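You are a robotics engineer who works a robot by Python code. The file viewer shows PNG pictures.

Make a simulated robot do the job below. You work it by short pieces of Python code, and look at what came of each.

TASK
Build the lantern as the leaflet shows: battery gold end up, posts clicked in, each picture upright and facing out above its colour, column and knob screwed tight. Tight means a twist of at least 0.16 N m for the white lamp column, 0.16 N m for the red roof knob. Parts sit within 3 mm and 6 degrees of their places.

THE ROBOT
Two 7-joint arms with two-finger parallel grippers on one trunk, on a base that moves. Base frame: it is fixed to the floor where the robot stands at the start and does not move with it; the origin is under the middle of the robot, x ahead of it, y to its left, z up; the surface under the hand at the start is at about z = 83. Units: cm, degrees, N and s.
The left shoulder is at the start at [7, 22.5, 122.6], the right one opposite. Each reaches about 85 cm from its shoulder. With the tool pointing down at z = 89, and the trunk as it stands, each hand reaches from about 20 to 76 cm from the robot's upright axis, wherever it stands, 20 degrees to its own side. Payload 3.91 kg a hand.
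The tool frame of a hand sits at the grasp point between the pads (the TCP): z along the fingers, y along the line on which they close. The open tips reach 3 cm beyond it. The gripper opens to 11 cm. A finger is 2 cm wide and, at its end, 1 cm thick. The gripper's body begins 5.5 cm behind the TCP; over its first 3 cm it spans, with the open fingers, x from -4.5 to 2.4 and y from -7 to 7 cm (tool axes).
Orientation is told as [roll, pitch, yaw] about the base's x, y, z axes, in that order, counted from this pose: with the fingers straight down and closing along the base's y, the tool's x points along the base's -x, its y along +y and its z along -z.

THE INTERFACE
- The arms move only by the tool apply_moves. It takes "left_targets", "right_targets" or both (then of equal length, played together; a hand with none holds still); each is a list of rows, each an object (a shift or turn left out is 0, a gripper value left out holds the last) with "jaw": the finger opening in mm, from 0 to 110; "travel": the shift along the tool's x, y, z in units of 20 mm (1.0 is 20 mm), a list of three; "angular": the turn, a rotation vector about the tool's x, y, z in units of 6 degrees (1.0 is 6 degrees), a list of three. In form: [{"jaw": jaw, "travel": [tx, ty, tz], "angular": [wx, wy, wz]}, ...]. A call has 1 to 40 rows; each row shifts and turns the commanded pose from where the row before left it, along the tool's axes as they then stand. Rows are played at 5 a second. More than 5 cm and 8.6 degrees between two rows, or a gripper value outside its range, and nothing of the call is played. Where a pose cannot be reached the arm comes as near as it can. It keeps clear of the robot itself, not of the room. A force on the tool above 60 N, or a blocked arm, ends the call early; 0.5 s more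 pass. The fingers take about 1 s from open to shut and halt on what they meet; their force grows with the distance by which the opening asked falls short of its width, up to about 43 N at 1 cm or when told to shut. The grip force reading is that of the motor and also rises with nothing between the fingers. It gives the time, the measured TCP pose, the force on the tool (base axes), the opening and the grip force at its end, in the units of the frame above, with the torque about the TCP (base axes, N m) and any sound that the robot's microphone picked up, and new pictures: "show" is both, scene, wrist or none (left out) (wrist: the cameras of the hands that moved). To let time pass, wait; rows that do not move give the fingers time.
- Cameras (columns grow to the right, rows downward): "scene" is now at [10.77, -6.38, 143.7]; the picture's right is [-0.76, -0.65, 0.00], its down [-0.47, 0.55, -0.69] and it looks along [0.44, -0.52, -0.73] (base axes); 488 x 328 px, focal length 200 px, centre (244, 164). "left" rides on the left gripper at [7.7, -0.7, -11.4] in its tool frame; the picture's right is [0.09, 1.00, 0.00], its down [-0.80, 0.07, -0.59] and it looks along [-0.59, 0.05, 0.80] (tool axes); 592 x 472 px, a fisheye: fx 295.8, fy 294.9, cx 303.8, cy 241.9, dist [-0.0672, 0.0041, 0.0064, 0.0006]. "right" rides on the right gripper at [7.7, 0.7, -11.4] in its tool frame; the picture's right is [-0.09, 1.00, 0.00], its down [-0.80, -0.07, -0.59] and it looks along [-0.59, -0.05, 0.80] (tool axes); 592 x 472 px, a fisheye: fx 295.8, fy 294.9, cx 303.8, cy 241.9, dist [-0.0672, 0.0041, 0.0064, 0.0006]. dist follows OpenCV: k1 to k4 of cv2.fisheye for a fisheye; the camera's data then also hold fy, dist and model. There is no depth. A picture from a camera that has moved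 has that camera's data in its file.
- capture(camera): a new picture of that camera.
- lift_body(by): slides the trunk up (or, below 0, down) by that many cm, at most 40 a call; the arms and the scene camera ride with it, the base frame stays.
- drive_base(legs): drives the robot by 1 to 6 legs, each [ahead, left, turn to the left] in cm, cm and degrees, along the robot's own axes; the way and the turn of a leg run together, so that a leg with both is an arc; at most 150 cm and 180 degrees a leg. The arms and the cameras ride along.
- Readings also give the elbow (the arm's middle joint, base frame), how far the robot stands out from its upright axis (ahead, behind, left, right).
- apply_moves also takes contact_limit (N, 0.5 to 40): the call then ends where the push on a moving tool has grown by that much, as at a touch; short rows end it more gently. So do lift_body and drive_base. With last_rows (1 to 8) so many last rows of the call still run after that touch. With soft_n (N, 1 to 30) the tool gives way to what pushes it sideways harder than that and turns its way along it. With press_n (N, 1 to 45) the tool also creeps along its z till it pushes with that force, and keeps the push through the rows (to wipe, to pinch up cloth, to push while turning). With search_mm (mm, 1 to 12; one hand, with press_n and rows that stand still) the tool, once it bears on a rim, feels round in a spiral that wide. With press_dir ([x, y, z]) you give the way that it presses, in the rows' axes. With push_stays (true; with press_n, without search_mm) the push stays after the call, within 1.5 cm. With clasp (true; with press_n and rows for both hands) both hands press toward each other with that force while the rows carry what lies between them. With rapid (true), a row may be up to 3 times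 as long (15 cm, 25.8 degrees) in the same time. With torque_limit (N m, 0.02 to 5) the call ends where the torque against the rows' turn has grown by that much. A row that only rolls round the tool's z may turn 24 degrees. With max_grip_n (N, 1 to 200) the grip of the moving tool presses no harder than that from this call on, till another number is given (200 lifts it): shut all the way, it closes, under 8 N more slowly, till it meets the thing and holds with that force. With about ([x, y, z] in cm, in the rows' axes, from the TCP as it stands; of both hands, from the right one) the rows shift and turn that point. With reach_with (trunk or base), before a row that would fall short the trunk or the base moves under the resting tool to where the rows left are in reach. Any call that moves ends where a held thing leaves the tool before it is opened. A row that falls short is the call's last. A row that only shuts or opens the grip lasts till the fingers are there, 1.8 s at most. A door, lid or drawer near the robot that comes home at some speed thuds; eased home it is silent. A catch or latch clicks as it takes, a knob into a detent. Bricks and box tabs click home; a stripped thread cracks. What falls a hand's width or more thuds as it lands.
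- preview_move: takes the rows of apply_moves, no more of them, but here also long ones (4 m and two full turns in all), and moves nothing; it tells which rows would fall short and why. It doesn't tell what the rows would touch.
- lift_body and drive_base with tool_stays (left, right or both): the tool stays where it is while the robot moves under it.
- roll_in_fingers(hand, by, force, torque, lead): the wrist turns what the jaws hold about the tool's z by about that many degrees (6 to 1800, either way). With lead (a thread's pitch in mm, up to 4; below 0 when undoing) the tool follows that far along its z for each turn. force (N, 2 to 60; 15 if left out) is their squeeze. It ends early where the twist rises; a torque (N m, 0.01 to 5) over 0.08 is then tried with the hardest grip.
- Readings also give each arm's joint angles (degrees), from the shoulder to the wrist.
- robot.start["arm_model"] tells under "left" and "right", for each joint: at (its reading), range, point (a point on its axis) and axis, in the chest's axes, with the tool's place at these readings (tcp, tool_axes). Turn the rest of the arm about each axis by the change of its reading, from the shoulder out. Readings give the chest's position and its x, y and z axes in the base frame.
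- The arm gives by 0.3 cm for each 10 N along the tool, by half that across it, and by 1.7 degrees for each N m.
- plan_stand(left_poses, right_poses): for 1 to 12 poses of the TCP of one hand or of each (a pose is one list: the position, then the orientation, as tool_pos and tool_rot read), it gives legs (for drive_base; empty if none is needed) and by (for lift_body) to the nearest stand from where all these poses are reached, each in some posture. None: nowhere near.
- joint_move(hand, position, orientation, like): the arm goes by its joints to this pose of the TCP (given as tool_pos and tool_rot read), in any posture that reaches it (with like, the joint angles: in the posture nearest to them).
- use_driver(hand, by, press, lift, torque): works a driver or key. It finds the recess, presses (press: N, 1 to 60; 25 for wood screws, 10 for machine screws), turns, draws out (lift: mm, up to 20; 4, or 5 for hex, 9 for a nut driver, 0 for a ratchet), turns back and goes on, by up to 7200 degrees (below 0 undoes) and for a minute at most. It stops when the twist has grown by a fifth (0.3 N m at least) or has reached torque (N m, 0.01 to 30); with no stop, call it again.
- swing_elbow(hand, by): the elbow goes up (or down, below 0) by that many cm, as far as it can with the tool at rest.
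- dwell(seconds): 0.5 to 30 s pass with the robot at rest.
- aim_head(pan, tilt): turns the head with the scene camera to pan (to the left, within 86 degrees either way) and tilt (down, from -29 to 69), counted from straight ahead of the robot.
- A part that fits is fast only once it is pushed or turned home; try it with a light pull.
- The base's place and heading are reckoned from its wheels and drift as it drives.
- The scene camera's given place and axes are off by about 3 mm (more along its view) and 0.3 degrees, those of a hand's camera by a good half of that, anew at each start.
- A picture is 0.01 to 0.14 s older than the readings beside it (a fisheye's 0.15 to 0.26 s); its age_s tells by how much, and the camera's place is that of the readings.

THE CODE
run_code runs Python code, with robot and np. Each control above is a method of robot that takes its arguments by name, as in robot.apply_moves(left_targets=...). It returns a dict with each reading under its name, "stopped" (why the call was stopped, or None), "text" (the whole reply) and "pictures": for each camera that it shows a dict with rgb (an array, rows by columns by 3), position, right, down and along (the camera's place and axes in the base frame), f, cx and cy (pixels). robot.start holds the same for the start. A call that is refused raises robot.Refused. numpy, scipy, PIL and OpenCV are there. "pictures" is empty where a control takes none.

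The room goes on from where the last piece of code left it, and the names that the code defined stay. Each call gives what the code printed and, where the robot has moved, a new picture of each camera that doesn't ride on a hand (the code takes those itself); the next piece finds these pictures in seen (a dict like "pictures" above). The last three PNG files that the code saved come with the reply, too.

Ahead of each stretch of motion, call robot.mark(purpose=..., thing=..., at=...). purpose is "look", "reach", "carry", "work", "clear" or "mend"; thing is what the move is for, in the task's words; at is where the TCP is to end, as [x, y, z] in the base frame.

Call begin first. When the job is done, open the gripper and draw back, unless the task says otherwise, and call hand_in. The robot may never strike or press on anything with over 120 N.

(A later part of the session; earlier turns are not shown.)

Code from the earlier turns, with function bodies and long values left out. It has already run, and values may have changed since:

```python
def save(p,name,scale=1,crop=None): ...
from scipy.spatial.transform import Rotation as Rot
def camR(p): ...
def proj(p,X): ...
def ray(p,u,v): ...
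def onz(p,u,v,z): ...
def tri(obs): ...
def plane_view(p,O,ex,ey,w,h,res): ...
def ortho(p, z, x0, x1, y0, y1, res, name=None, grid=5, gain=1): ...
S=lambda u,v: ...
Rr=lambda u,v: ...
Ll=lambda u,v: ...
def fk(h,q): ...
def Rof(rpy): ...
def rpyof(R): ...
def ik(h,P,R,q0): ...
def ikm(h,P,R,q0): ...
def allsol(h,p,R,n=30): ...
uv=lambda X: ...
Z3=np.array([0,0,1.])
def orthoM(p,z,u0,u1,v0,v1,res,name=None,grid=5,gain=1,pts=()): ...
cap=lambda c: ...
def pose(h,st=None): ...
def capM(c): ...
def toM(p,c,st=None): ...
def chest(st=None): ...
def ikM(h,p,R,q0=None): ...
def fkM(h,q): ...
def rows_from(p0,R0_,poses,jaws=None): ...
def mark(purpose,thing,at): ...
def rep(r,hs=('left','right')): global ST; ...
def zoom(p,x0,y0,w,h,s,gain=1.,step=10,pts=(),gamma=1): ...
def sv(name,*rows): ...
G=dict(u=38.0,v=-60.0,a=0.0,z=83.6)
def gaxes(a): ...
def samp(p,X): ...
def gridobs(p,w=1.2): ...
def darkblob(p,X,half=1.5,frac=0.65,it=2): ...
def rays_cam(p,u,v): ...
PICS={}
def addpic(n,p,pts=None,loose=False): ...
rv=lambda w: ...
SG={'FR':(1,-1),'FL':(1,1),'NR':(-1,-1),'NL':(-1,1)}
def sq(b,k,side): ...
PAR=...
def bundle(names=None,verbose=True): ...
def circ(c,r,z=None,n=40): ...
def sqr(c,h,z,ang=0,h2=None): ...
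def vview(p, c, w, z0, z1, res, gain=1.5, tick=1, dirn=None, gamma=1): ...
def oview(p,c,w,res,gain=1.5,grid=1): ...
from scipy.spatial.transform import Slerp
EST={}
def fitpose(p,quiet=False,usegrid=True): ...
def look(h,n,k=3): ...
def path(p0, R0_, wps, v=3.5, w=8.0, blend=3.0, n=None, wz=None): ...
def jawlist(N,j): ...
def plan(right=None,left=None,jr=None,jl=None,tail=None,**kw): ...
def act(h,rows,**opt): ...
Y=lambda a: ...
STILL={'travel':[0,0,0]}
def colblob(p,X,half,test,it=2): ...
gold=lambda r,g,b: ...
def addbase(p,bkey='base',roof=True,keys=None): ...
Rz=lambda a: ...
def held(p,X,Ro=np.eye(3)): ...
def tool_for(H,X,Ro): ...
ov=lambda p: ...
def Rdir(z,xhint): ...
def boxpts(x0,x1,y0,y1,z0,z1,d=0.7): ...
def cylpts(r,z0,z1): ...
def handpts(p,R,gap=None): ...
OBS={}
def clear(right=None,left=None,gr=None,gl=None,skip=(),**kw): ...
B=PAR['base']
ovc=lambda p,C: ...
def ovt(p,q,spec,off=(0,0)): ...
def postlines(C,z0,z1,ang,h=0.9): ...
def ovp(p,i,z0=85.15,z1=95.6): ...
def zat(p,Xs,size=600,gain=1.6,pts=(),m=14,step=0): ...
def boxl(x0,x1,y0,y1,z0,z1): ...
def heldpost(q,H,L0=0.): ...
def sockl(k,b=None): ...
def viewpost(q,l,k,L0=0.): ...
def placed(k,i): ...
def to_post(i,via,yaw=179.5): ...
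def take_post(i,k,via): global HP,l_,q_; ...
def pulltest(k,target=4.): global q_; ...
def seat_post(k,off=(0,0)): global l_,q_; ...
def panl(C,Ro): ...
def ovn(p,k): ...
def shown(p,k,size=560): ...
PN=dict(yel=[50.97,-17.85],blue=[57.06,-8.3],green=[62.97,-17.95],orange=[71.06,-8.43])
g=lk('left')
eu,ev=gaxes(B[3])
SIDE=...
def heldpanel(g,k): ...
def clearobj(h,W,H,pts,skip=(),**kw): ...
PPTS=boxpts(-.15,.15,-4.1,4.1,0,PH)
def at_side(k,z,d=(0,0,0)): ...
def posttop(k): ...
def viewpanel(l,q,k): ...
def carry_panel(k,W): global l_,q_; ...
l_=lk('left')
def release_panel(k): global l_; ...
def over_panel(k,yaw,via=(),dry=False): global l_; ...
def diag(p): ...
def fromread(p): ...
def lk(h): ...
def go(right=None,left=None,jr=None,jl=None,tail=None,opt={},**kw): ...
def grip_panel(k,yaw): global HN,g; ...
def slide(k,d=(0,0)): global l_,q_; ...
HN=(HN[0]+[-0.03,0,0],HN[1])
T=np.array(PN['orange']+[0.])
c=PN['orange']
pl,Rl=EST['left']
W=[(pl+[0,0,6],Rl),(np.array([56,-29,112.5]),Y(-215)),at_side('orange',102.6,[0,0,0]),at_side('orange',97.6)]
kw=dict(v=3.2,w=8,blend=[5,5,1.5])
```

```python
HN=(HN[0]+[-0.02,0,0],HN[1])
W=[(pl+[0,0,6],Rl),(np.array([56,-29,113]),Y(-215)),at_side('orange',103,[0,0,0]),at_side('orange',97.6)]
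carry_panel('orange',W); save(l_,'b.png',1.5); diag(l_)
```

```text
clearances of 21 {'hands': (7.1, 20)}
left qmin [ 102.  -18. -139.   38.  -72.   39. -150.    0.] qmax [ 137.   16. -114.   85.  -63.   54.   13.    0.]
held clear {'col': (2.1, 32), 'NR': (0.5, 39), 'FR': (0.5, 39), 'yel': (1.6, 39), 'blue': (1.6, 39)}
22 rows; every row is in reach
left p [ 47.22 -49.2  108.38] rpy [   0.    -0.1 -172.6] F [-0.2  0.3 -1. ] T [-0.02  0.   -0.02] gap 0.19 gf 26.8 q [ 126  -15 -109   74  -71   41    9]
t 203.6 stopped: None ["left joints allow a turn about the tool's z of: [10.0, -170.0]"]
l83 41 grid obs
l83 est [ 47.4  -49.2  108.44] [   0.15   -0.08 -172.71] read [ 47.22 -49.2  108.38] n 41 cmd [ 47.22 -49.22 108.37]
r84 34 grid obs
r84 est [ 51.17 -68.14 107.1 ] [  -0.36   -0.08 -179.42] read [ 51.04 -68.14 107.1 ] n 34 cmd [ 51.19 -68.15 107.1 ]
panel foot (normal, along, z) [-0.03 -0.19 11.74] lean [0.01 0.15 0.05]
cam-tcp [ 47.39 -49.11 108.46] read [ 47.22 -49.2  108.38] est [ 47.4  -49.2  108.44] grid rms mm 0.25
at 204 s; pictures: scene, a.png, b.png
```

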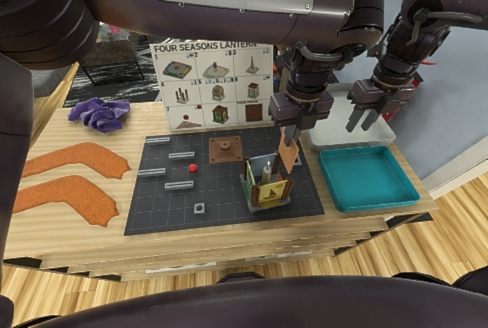

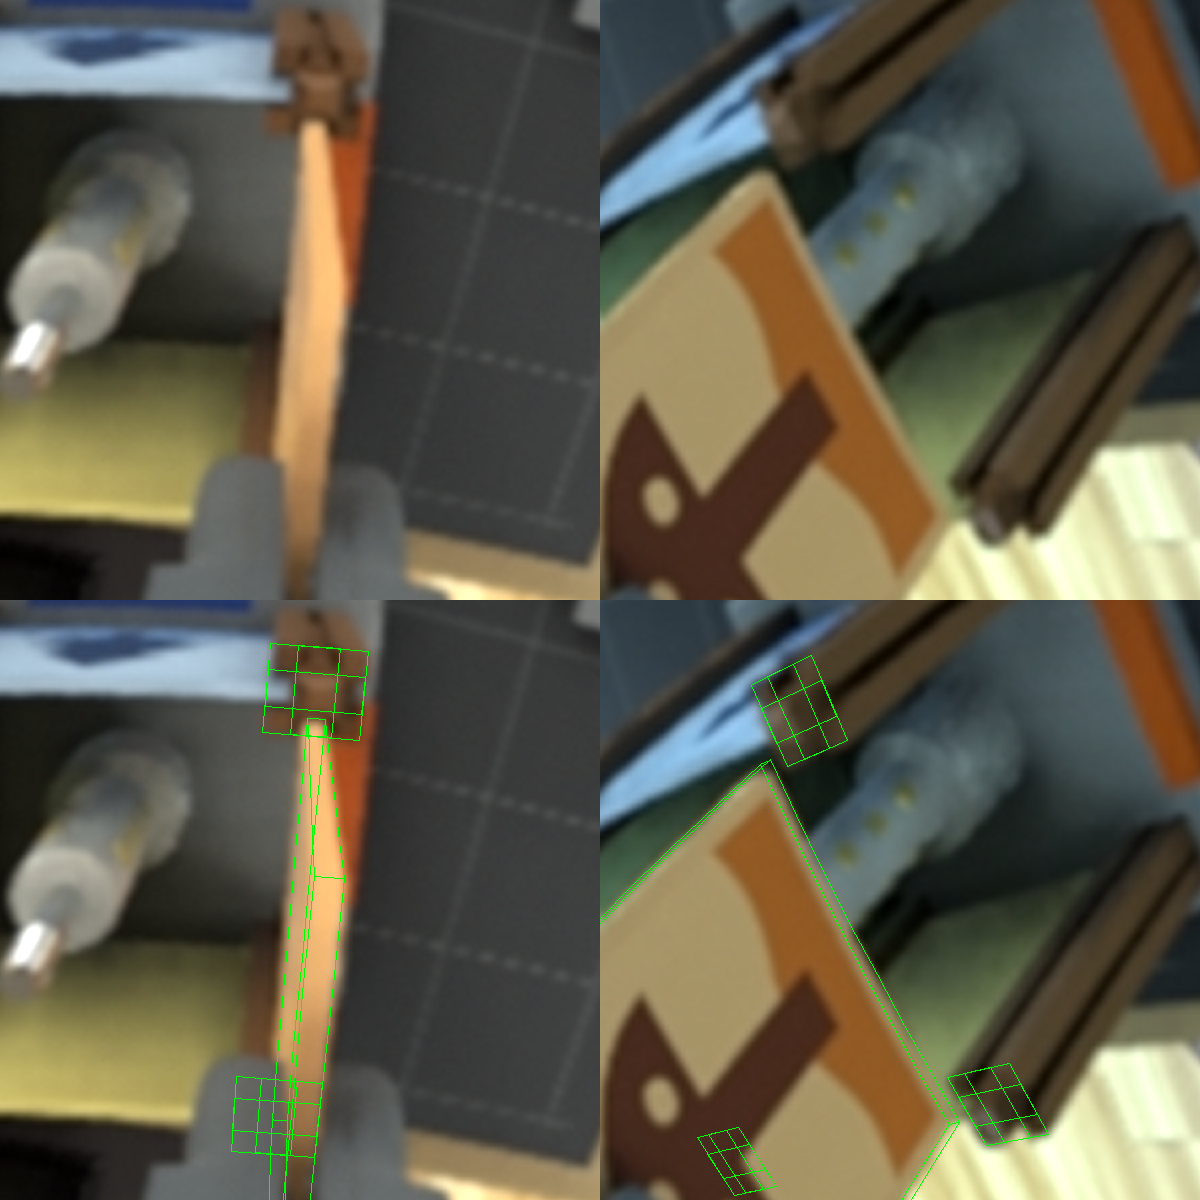

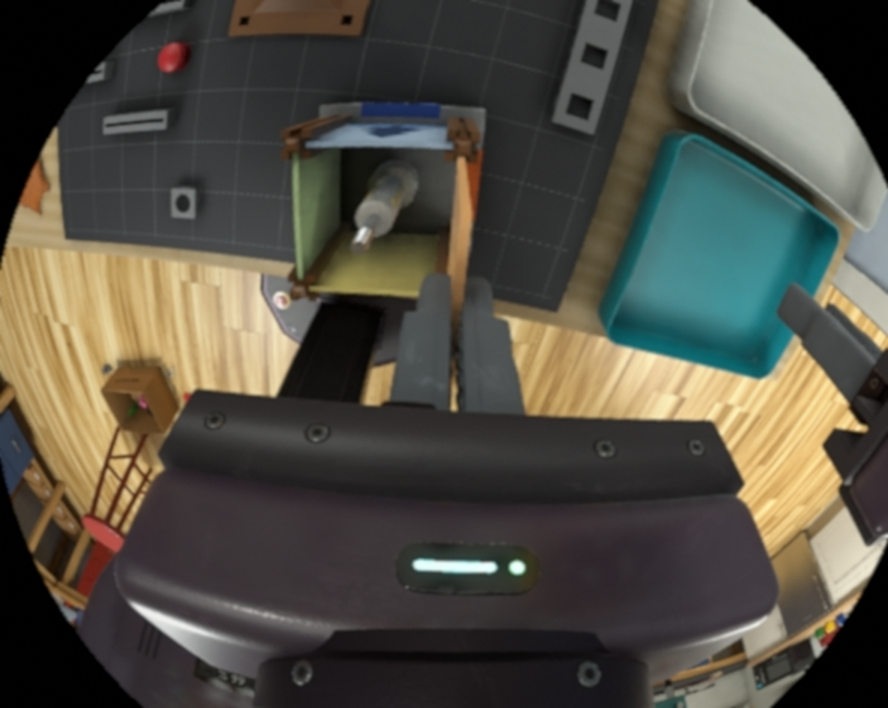

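```python
slide('orange',(0,-0.07))
RF=PAR['roof']
sv('c.png',[vview(PICS[n],RF,7,83,90,45,1.4) for n in ('l7','l6')],[oview(PICS[n],(RF[0],RF[1],87.4),3.5,45,1.4) for n in ('l76','l61','l4','r10')],[oview(PICS[n],(56.9,-21.9,85.9),2.25,70,1.4) for n in ('l67','l68','l81','r43')])
```

```text
24 rows; every row is in reach
left p [ 47.14 -49.14  96.6 ] rpy [   0.1   -0.2 -172.7] F [-1.  -2.2  0.6] T [-0.07  0.12 -0.04] gap 0.19 gf 26.3 q [ 112  -17 -115   76  -64   28   13]
t 208.9 stopped: None ["left joints allow a turn about the tool's z of: [20.0, -170.0]"]
l85 23 grid obs
l85 est [ 47.29 -49.18  96.91] [   0.19   -0.21 -172.73] read [ 47.14 -49.14  96.6 ] n 23 cmd [ 47.29 -49.21  96.5 ]
r86 36 grid obs
r86 est [ 51.16 -68.15 107.11] [  -0.37   -0.06 -179.42] read [ 51.03 -68.14 107.11] n 36 cmd [ 51.17 -68.14 107.1 ]
panel foot (normal, along, z) [-0.01 -0.05  0.21] lean [0.14 0.19 0.03]
cam-tcp [ 47.21 -49.12  96.75] read [ 47.14 -49.14  96.6 ] est [ 47.29 -49.18  96.91] grid rms mm 0.28
at 209 s; pictures: scene, a.png, b.png, c.png
```

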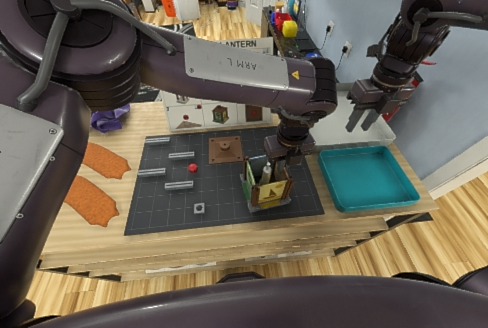

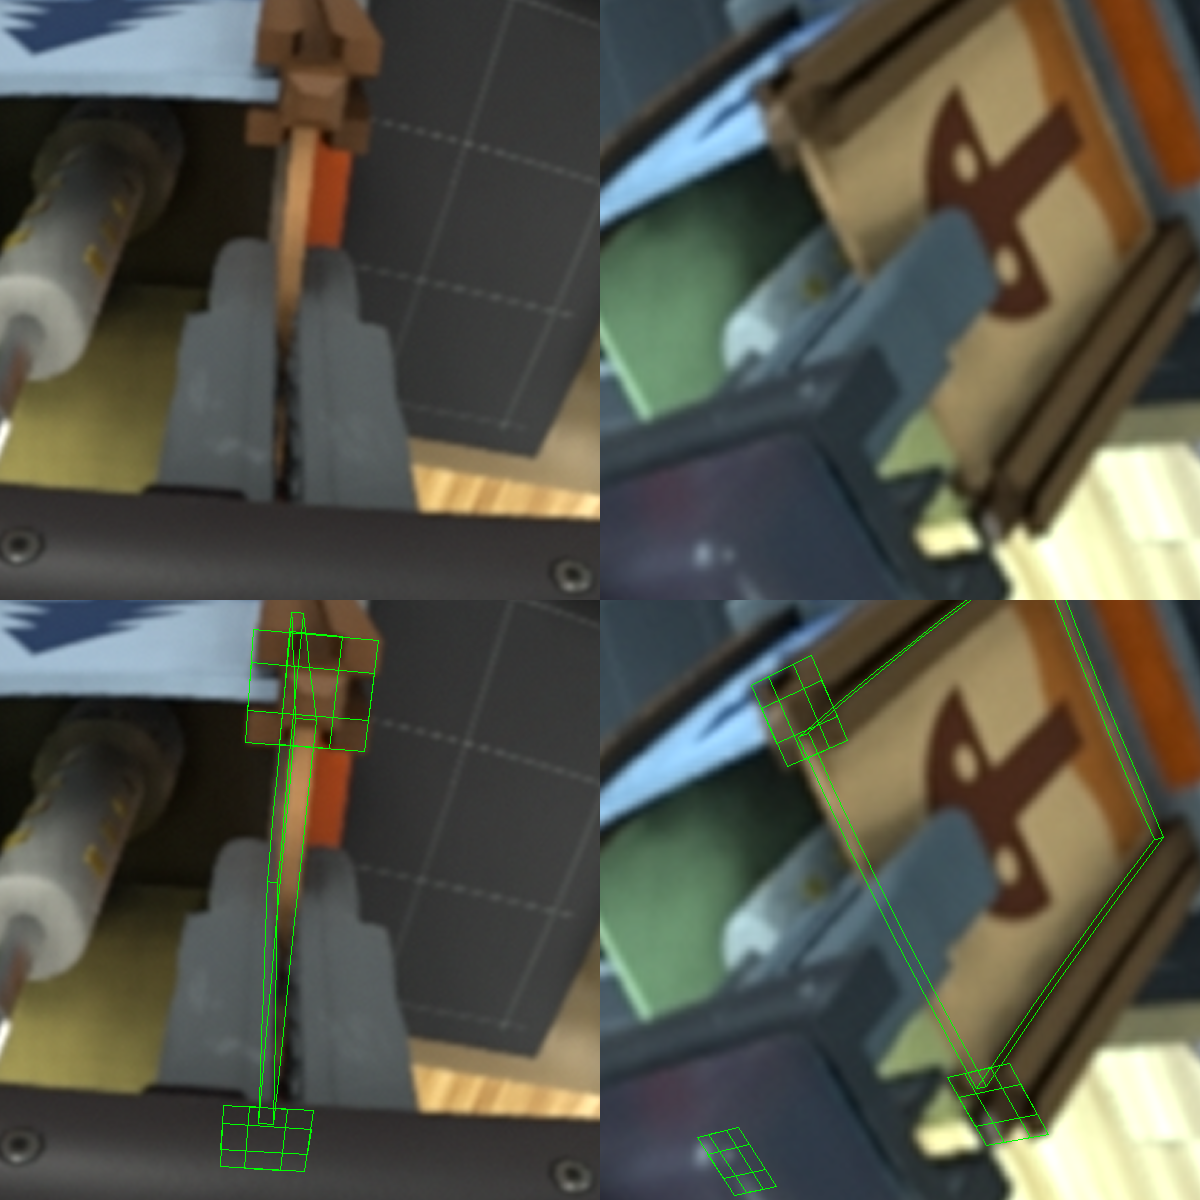

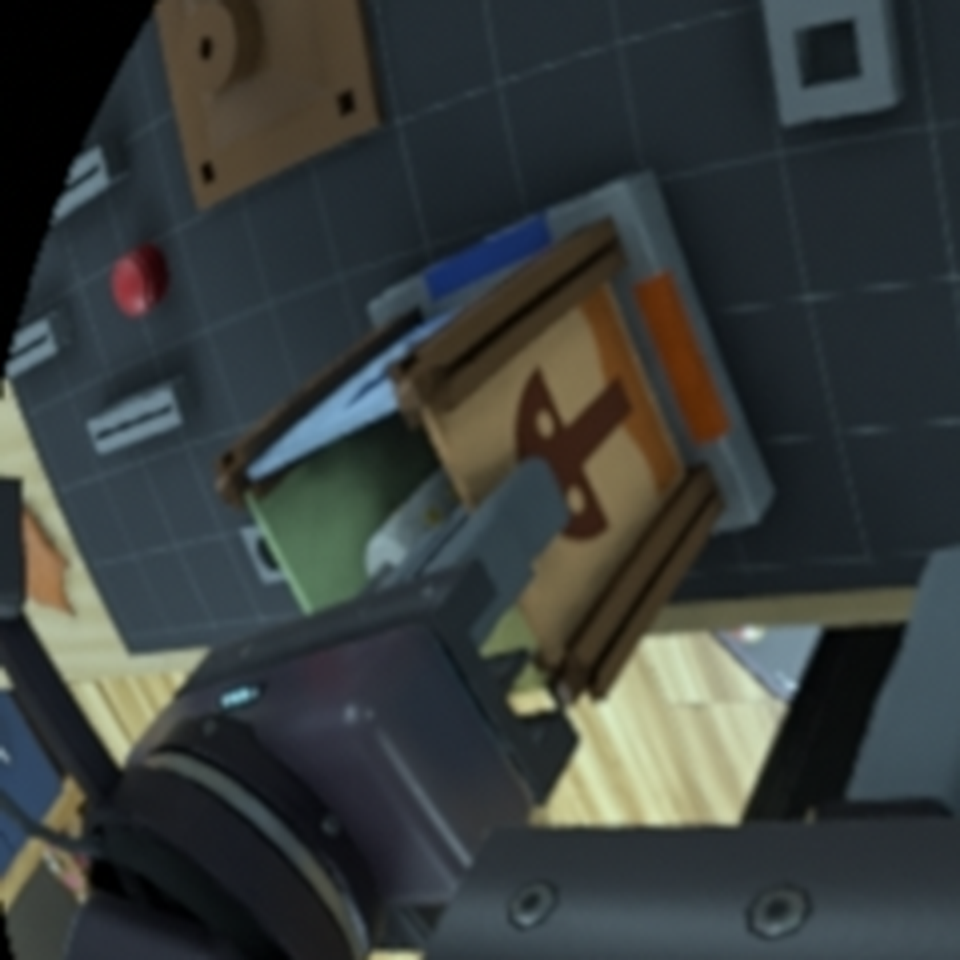

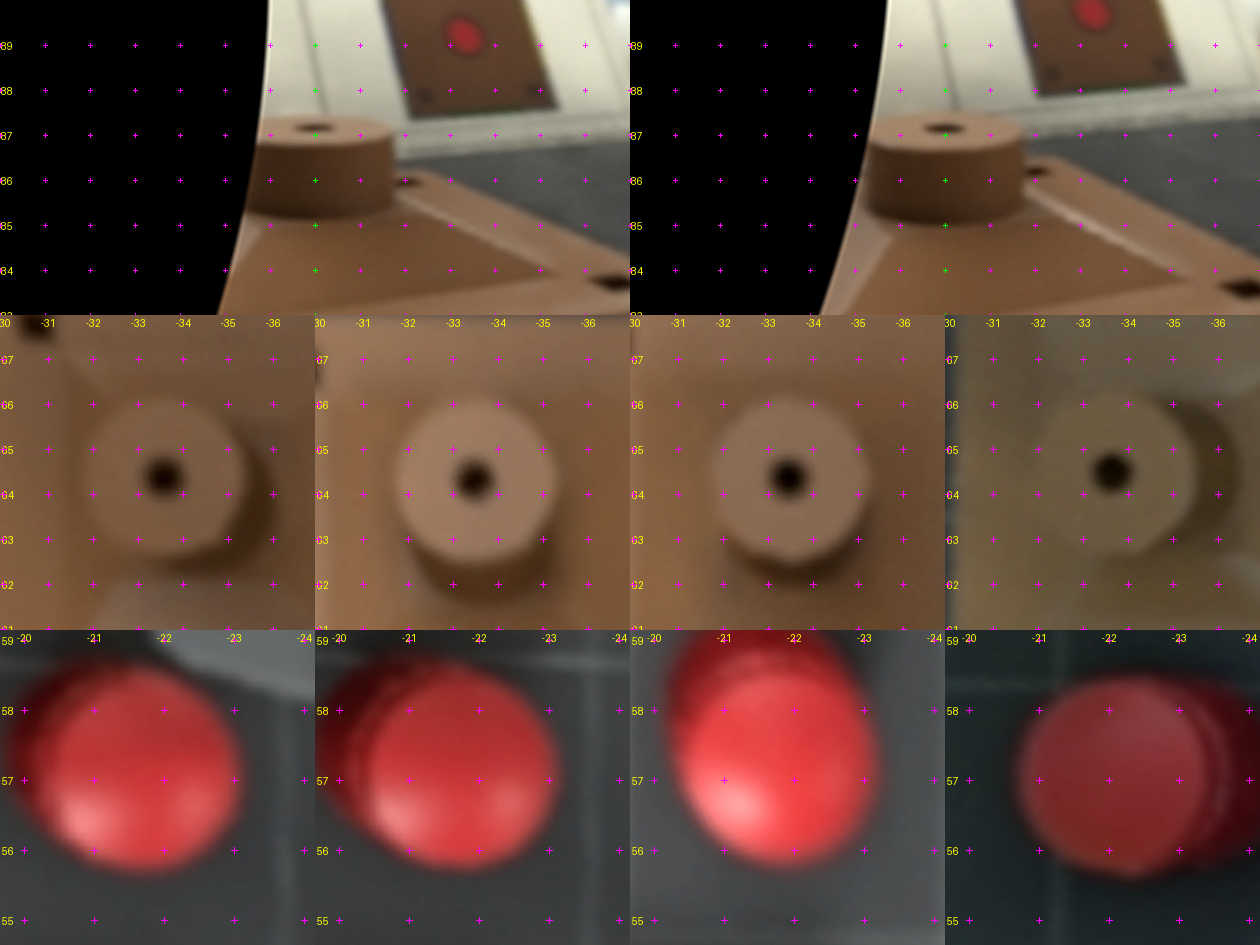

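```python
release_panel('orange'); q_=lk('right'); save(q_,'c.png',4,(0,80,240,320))
RC=np.array([64.48,-33.43,0]); pl,Rl=EST['left']
W=[(pl+[0,0,9],Rl),([52,-41,105.5],Y(-175)),(RC+[0,0,100],Y(-180.6)),(RC+[0,0,92],Y(-180.6))]
kw=dict(v=3.2,blend=[1.5,4,3]); clear(left=W,gl=2.5,**kw)
mark('reach','roof',W[-1][0]); go(left=W,jl=[(0.35,56)],**kw)
l_=lk('left'); diag(l_); addbase(l_,keys=['FL'])
sv('a.png',[oview(l_,(RC[0],RC[1],87.15),3.5,90,1.4)]); save(l_,'b.png',1.5)
print(darkblob(l_,RC+[0,0,87.15],0.9,0.5))
```

```text
left p [ 47.07 -48.99  96.5 ] rpy [  -0.4   -0.1 -172.5] F [-0.3 -0.5  1.4] T [-0.01 -0.01  0.01] gap 1.8 gf 0.0 q [ 112  -17 -115   76  -64   28   13]
t 209.8 stopped: None ["left joints allow a turn about the tool's z of: [20.0, -170.0]"]
l87 29 grid obs
l87 est [ 47.35 -49.06  96.57] [  -0.29    0.03 -172.73] read [ 47.07 -48.99  96.5 ] n 29 cmd [ 47.29 -49.18  96.91]
r88 35 grid obs
r88 est [ 51.21 -68.11 107.09] [  -0.37   -0.07 -179.42] read [ 51.06 -68.12 107.1 ] n 35 cmd [ 51.16 -68.15 107.11]
clearances of 15 {'hands': (7.2, 2), 'l:yel': (3.7, 0), 'l:blue': (3.2, 0), 'l:orange': (1.0, 0), 'l:col': (1.1, 0), 'l:NR': (2.9, 0), 'l:FR': (2.5, 0)}
left qmin [  98.  -17. -127.   47.  -68.   29.  -33.    0.] qmax [ 125.   -4. -113.   80.  -64.   41.   12.    0.]
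16 rows; every row is in reach
left p [ 64.23 -33.35  91.85] rpy [  0.2  -0.2 179.7] F [-0.6 -0.7  0.4] T [-0.01 -0.01  0.  ] gap 5.63 gf 0.1 q [ 101   -5 -128   53  -63   32  -27]
t 213.4 stopped: None ["left joints allow a turn about the tool's z of: [160.0, -220.0]"]
l89 35 grid obs
l89 est [ 64.42 -33.37  91.79] [  0.26  -0.24 179.69] read [ 64.23 -33.35  91.85] n 35 cmd [ 64.48 -33.43  92.  ]
cam-tcp [ 64.29 -33.38  91.92] read [ 64.23 -33.35  91.85] est [ 64.42 -33.37  91.79] grid rms mm 0.12
  rFR [0.   0.02] 0.87 True  rFL [0.01 0.01] 0.88 True  rNR [-0.11  0.39] 0.53 False  rNL [-0.06 -0.34] 1.12 False
(array([ 64.49695227, -33.38753869,  87.15      ]), array([303.13143292, 182.52138875]), np.float64(0.8000000000000007), True)
at 213 s; pictures: scene, c.png, a.png, b.png
```

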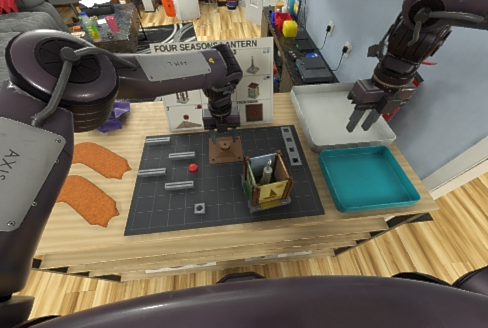

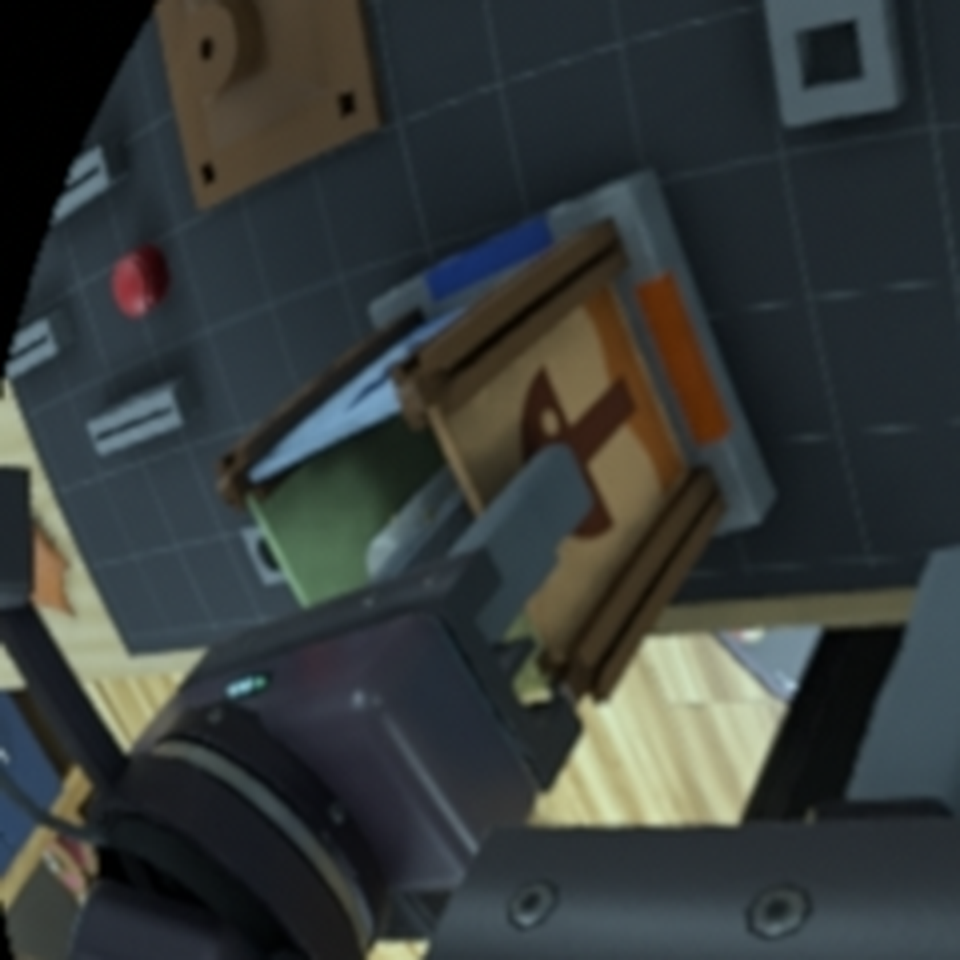

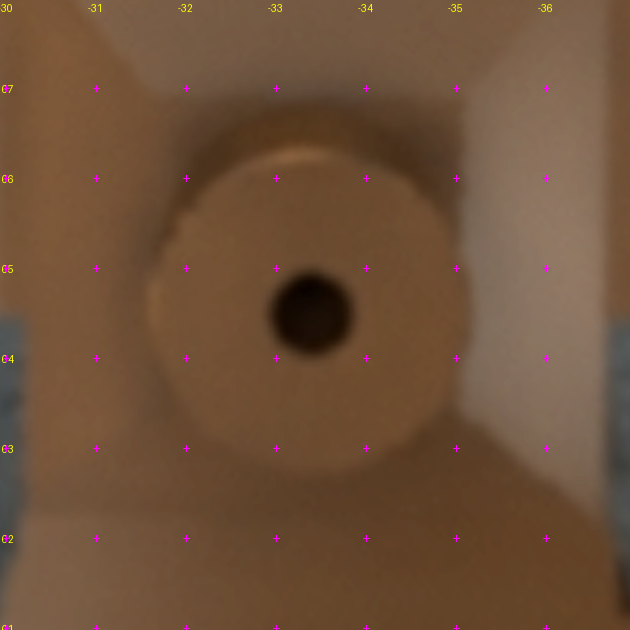

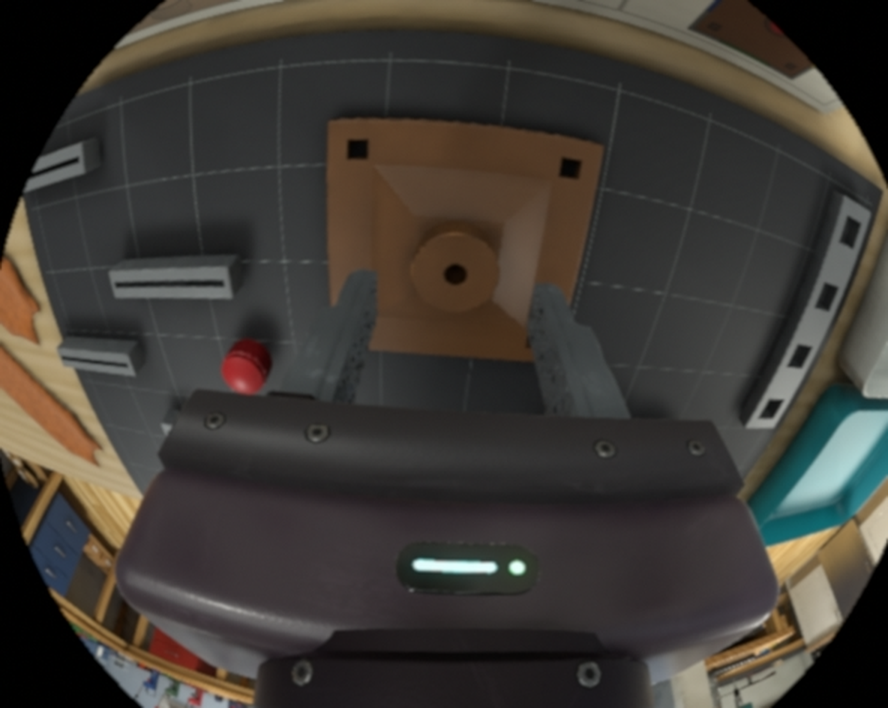

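```python
RC=np.array([64.49,-33.40,0]); TP=RC+[0,0,88.5]; mark('reach','roof',TP)
go(left=[(TP,Y(-180.6))],v=1.6,tail={'left':[{'jaw':0}]},opt=dict(max_grip_n=35))
g=lk('left'); diag(g)
def roofmeas(p,C,Ro_):
    # holes measured in the roof's own frame
    q=dict(p); q['position']=Ro_.T@(p['position']-C)
    for k in ('right','down','along'): q[k]=Ro_.T@p[k]
    a=darkblob(q,[4.6,4.6,0.6],0.9,0.5)[0]; b=darkblob(q,[4.6,-4.6,0.6],0.9,0.5)[0]; c=darkblob(q,[0,0,3.21],0.9,0.5)[0]
    ang=np.degrees(np.arctan2(b[0]-a[0],a[1]-b[1])); print('holes',a.round(2),b.round(2),c.round(2),'ang',round(ang,2)); return a,b,c,ang
a,b,c,ang=roofmeas(g,RC+[0,0,G['z']],Rz(-0.62))
save(g,'b.png',1.5)
```

```text
5 rows; every row is in reach
left p [ 64.38 -33.42  88.46] rpy [ -0.1   0.  179.3] F [0.4 0.4 0.4] T [ 0.12 -0.07  0.06] gap 3.53 gf 32.9 q [  95   -6 -126   48  -64   28  -31]
t 215.7 stopped: None ["left joints allow a turn about the tool's z of: [160.0, -220.0]"]
l90 28 grid obs
l90 est [ 64.51 -33.48  88.56] [ -0.19  -0.11 179.24] read [ 64.38 -33.42  88.46] n 28 cmd [ 64.49 -33.4   88.5 ]
cam-tcp [ 64.41 -33.39  88.56] read [ 64.38 -33.42  88.46] est [ 64.51 -33.48  88.56] grid rms mm 0.17
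holes [4.6  4.53 0.6 ] [ 4.59 -4.66  0.6 ] [ 0.01 -0.05  3.21] ang -0.02
at 216 s; pictures: scene, b.png
```

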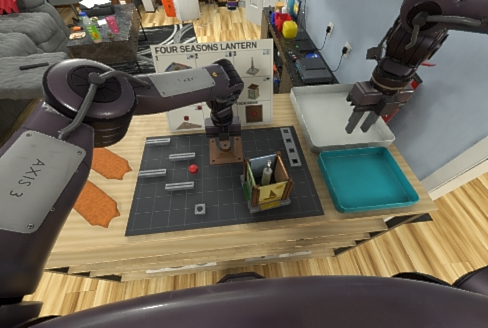

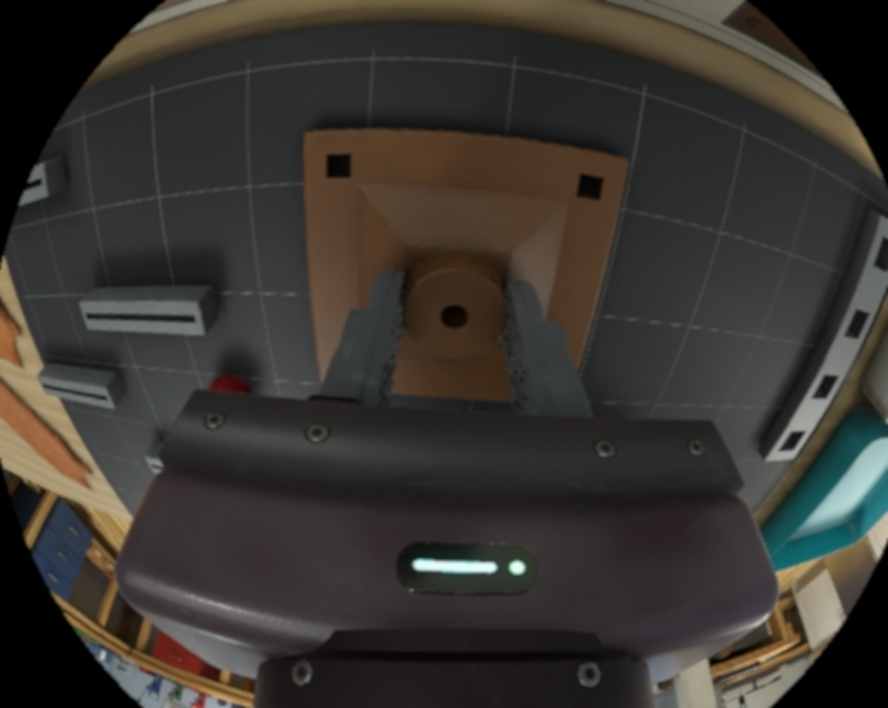

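```python
HR=held(g,[64.49,-33.46,G['z']],Rz(-0.63)); print(HR[0])
rod=lambda p:[proj(p,circ(B,.3,100.7)),proj(p,circ(B,1.08,96.1))]
sv('c.png',[zat(PICS[n],[(B[0],B[1],96),(B[0],B[1],101)],320,1.1,rod(PICS[n]),16) for n in ('l61','l69','l76','l83')],[vview(PICS[n],B,2,95,103,80,1.0)[:640,:320] for n in ('r59','r77','l63','l78')])
RPTS=np.vstack([boxpts(-6.15,6.15,-6.15,6.15,0,0.6)])
at_roof=lambda z,d=(0,0):tool_for(HR,[B[0]+d[0],B[1]+d[1],z],Rz(B[3]))
pl,Rl=EST['left']
W=[(pl+[-0.5,0,19],Rl),at_roof(103.5),at_roof(101.4)]
kw=dict(v=3,blend=[7,1.5]); clear(left=W,**kw); clearobj('left',W,HR,RPTS,**kw); go(left=W,dry=True,**kw)
```

```text
[-0.01051633 -0.00233782  4.62214418]
clearances of 16 {'hands': (11.6, 14), 'l:col': (2.8, 15)}
left qmin [  93.   -8. -129.   42.  -69.   27.  -36.    0.] qmax [ 129.   -5. -114.   87.  -63.   46.   15.    0.]
held clear {'knob': (3.9, 3), 'col': (0.8, 39)}
17 rows; every row is in reach
at 216 s; pictures: scene, c.png
```

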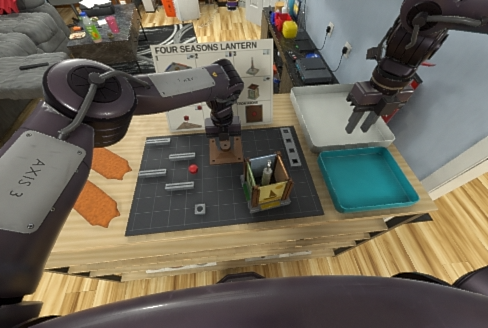

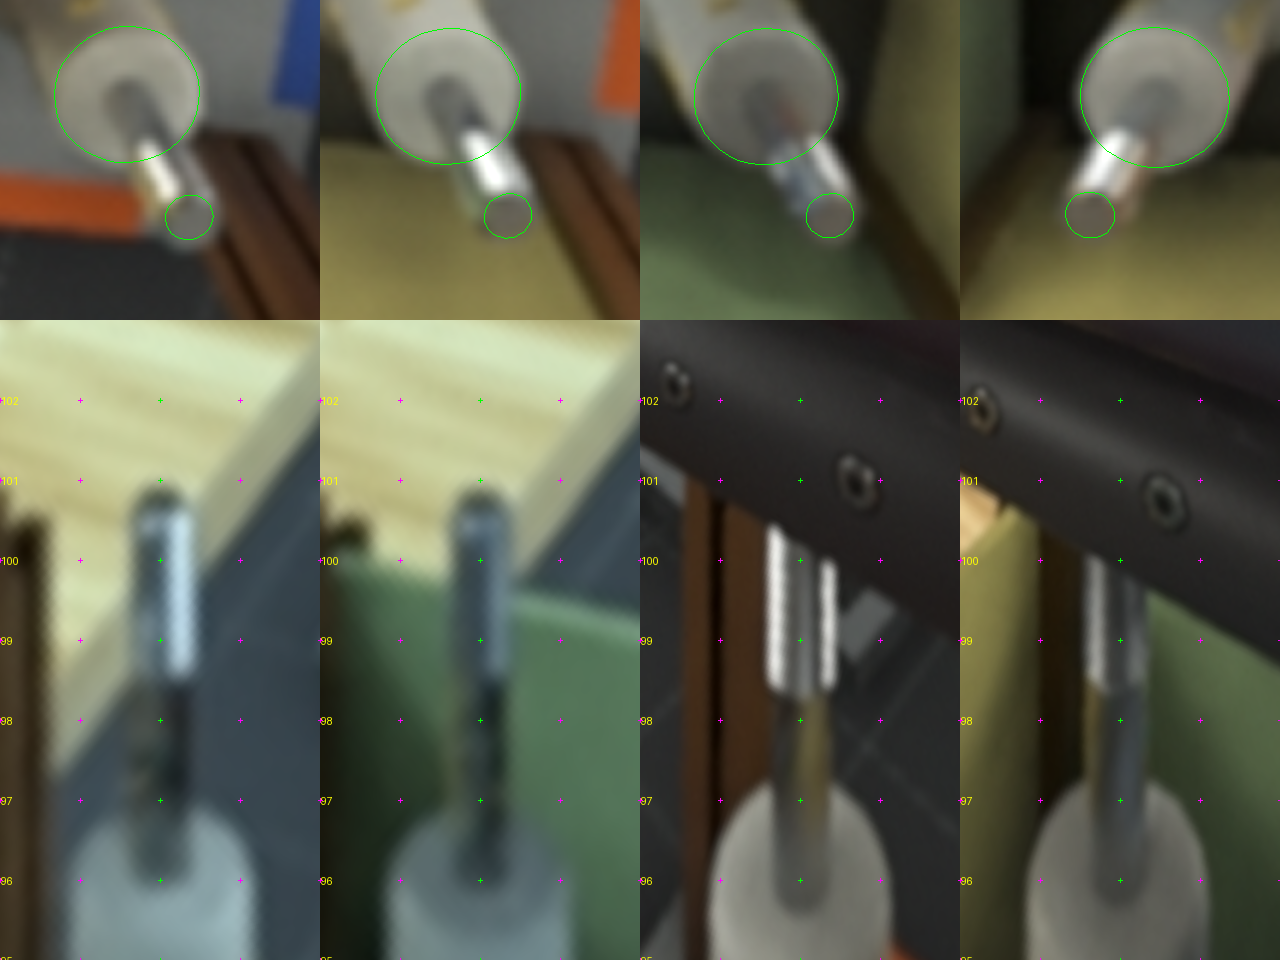

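```python
mark('carry','roof',W[-1][0]); go(left=W,tail={'left':[STILL,STILL]},**kw)
def viewroof():
    global l_,q_
    l_=lk('left'); q_=lk('right'); diag(l_)
    C=l_['ep']+l_['eR']@HR[0]; Ro_=l_['eR']@HR[1]; roofmeas(l_,C,Ro_)
    print('roof off',(C-B[:3]*[1,1,0]).round(2),'lean',Rot.from_matrix(Rz(-B[3])@Ro_).as_rotvec(degrees=True).round(2))
    ls=[C+l@Ro_.T for l in boxl(-6,6,-6,6,0,.6)]+sum([posttop(j) for j in SG],[])+[np.linspace(a,b,10) for a,b in zip(sqr(B,6.25,B[2],B[3])[:-1],sqr(B,6.25,B[2],B[3])[1:])]
    bb=np.vstack(ls)
    sv('a.png',[zat(p,bb,600,1.3,(),10) for p in (l_,q_)],[zat(p,bb,600,1.3,[proj(p,x) for x in ls],10) for p in (l_,q_)])
viewroof()
```

```text
18 rows; every row is in reach
left p [ 46.27 -44.59 105.99] rpy [  -0.2    0.  -172.9] F [-0.4  0.8 -1.2] T [-0.    0.03  0.  ] gap 3.53 gf 32.8 q [ 122   -6 -108   87  -70   33   12]
t 219.5 stopped: None ["left joints allow a turn about the tool's z of: [140.0, -160.0]"]
l91 39 grid obs
l91 est [ 46.42 -44.58 105.95] [  -0.16    0.12 -172.9 ] read [ 46.27 -44.59 105.99] n 39 cmd [ 46.6  -44.68 106.02]
r92 45 grid obs
r92 est [ 51.19 -68.11 107.1 ] [  -0.34   -0.05 -179.44] read [ 51.02 -68.12 107.11] n 45 cmd [ 51.21 -68.11 107.09]
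cam-tcp [ 46.35 -44.57 105.96] read [ 46.27 -44.59 105.99] est [ 46.42 -44.58 105.95] grid rms mm 0.2
holes [4.56 4.63 0.6 ] [ 4.59 -4.62  0.6 ] [0.02 0.02 3.21] ang 0.22
roof off [ -0.16   0.1  101.33] lean [-0.03 -0.24 -0.  ]
at 220 s; pictures: scene, a.png
```

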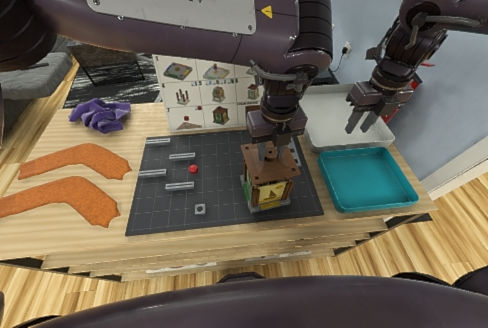

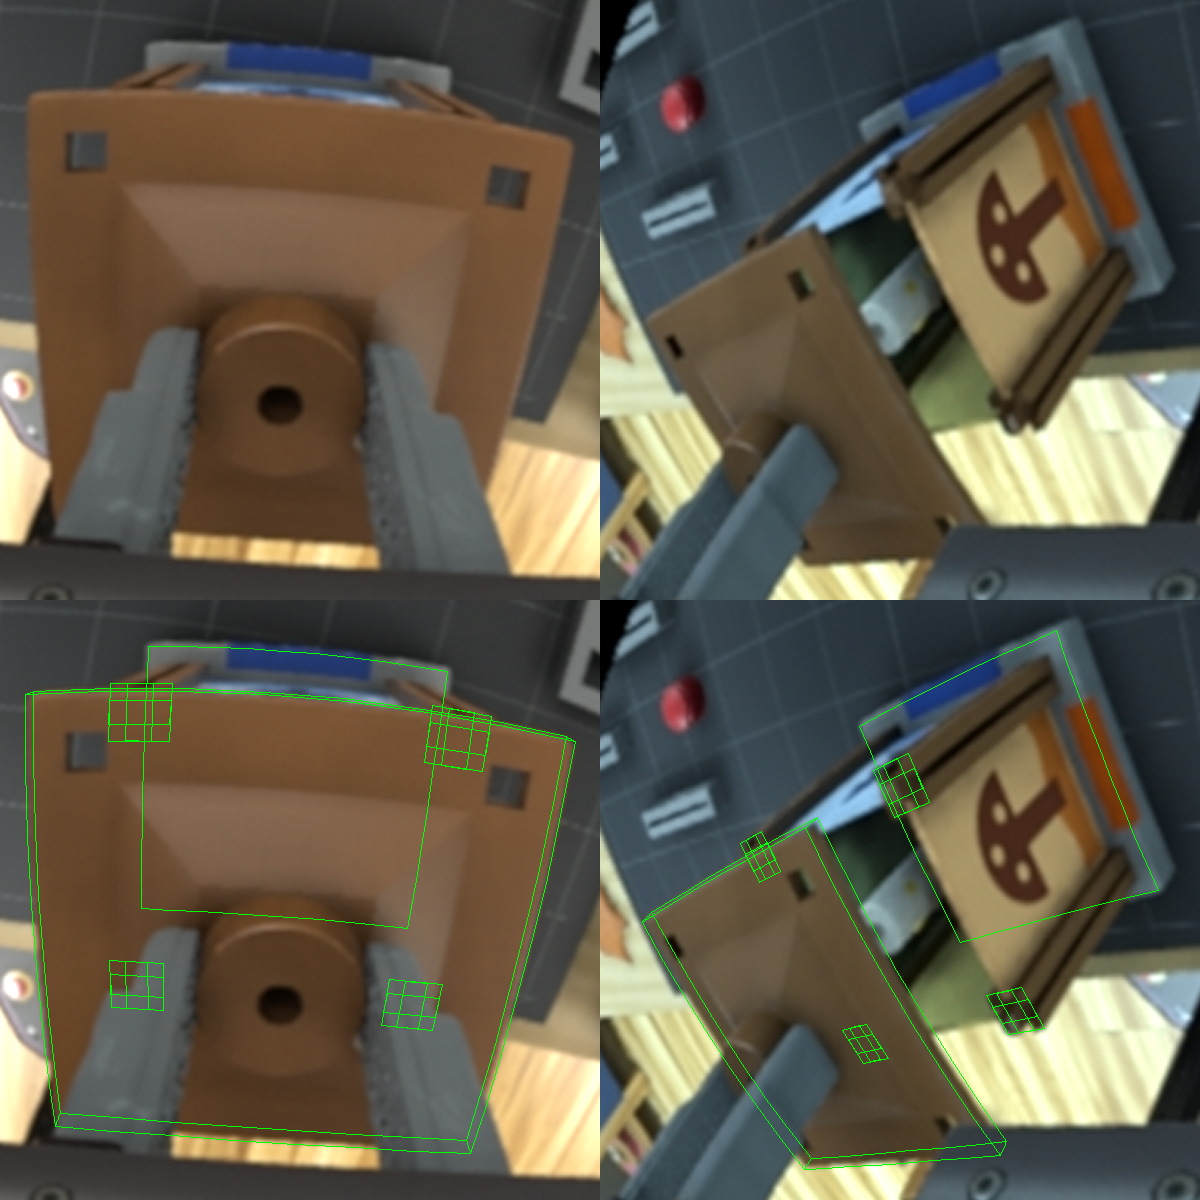

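```python
W=[at_roof(100.95,(-0.04,0.02)),at_roof(96.0,(-0.04,0.02))]
mark('carry','roof',W[-1][0]); go(left=W,v=0.45,blend=0.1,opt=dict(contact_limit=6)); viewroof()
```

```text
14 rows; every row is in reach
left p [ 46.34 -44.62 100.97] rpy [  -0.3    0.  -172.9] F [ 0.5 -0.5 -0.2] T [0.06 0.02 0.01] gap 3.53 gf 33.1 q [ 117   -7 -111   88  -67   27   13]
t 223.2 stopped: stopped in row 14 (left hand): the force on the tool changed by as much as was asked; the commanded pose now lies on the row's line, as far along as the tool got ["left joints allow a turn about the tool's z of: [120.0, -160.0]", "stopped in row 14 (left hand): the force on the tool changed by as much as was asked; the commanded pose now lies on the row's line, as far along as the tool got"]
l93 35 grid obs
l93 est [ 46.57 -44.65 101.  ] [  -0.14    0.14 -172.86] read [ 46.34 -44.62 100.97] n 35 cmd [ 46.34 -44.62 100.97]
r94 51 grid obs
r94 est [ 51.2  -68.14 107.09] [  -0.35   -0.09 -179.42] read [ 51.06 -68.12 107.09] n 51 cmd [ 51.19 -68.11 107.1 ]
cam-tcp [ 46.43 -44.69 100.9 ] read [ 46.34 -44.62 100.97] est [ 46.57 -44.65 101.  ] grid rms mm 0.23
holes [4.43 4.65 0.6 ] [ 4.55 -4.52  0.6 ] [-0.35 -0.03  3.21] ang 0.77
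roof off [-0.01  0.03 96.38] lean [-0.05 -0.26  0.03]
at 223 s; pictures: scene, a.png
```

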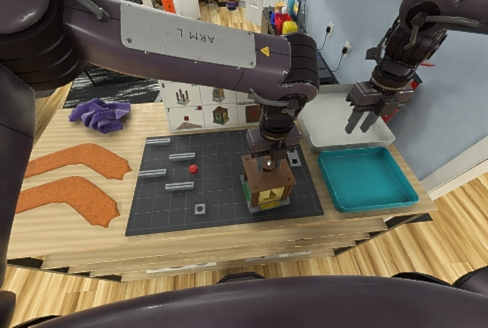

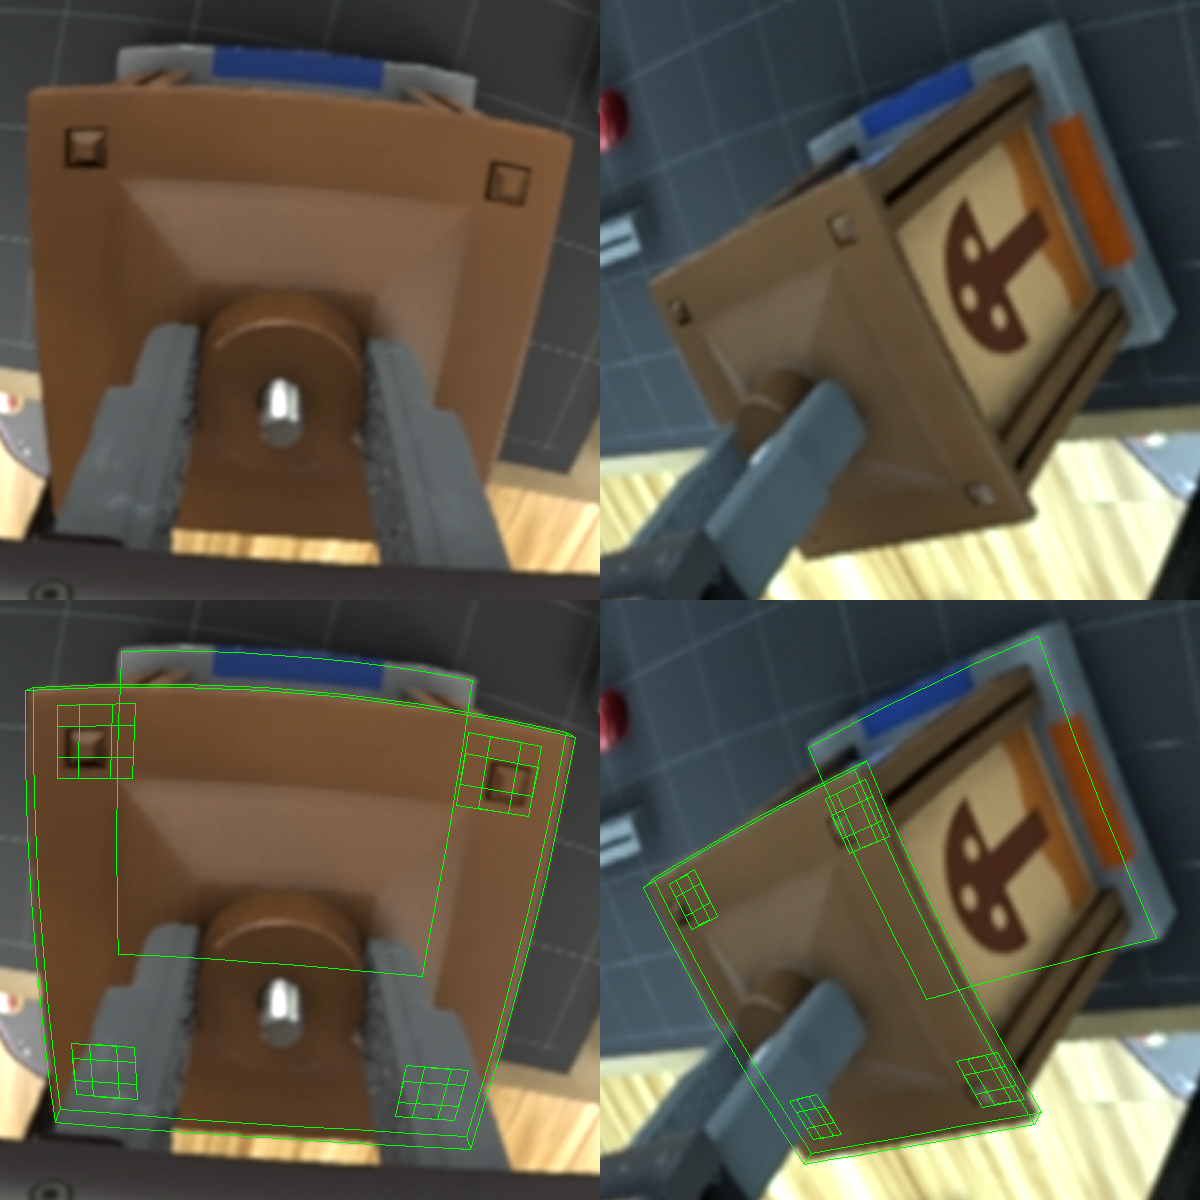

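```python
mark('clear','roof',EST['left'][0]); act('left',[{'jaw':50}]); l_=lk('left')
OBS['roof']=np.vstack([boxpts(-6,6,-6,6,96.3,96.95),boxpts(-2.5,2.5,-2.5,2.5,97,97.6),cylpts(1.8,98,99.55)])@Rz(B[3]).T+B[:3]*[1,1,0]
for k,c in PN.items(): OBS['h'+k]=boxpts(-.95,.95,-4.5,4.5,84,85.55)+(c+[0])
KN=np.array([57.1,-21.85,0]); OBS['knob']=cylpts(1.4,84,85.9)+KN
pl,Rl=EST['left']; pr,Rr_=EST['right']
tl=np.radians(65); RR=Rdir(ev*np.sin(tl)-Z3*np.cos(tl),eu); TIP=np.r_[(B[:3]-5.0*ev)[:2],96.95+0.7]; HOLDR=TIP-RR[:,2]*2.7
WR=[(HOLDR-ev*5+[0,0,3.5],Slerp([0,1],Rot.from_matrix([Rr_,RR]))(0.85).as_matrix()),(HOLDR+[0,0,1.3],RR)]
WL=[(pl+[0,0,5],Rl),([52,-32,105],Y(-176)),(KN+[0,0,96],Y(-180)),(KN+[0,0,90.5],Y(-180))]
kw=dict(v=3,w=6,blend=2); clear(WR,WL,**kw); go(WR,WL,dry=True,**kw); print(rpyof(RR),HOLDR)
```

```text
left p [ 46.31 -44.62 100.94] rpy [  -0.3    0.  -172.9] F [-0.2  0.3  0.4] T [ 0.03 -0.04 -0.01] gap 5.05 gf 0.0 q [ 117   -7 -111   88  -67   27   13]
t 224.1 stopped: None ["left joints allow a turn about the tool's z of: [120.0, -160.0]"]
l95 34 grid obs
l95 est [ 46.51 -44.66 101.03] [  -0.19    0.07 -172.9 ] read [ 46.31 -44.62 100.94] n 34 cmd [ 46.57 -44.65 101.  ]
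clearances of 15 {'hands': (11.1, 1), 'l:green': (3.3, 0), 'l:orange': (3.3, 0), 'l:col': (2.2, 0), 'l:NL': (3.4, 0), 'l:NR': (3.4, 0), 'l:FL': (3.5, 0), 'l:FR': (3.5, 0), 'l:roof': (0.8, 0), 'r:NR': (2.7, 14), 'r:FR': (2.7, 14), 'r:roof': (0.4, 14), 'r:orange': (1.3, 14), 'l:knob': (2.1, 14), 'r:yel': (3.9, 14), 'r:blue': (3.9, 14), 'r:col': (3.4, 14)}
right qmin [  70.   54. -138.  102.  -78.   27.  -58.    0.] qmax [139.  74. -82. 103. -48.  50. -53.   0.]
left qmin [ 101.   -8. -122.   86.  -66.   12.  -27.    0.] qmax [ 127.   24. -113.   95.  -62.   37.   15.    0.]
16 rows; every row is in reach
[ -65.            0.         -172.76088817] [ 47.51433272 -52.05271642  98.79106931]
at 224 s; pictures: scene
```

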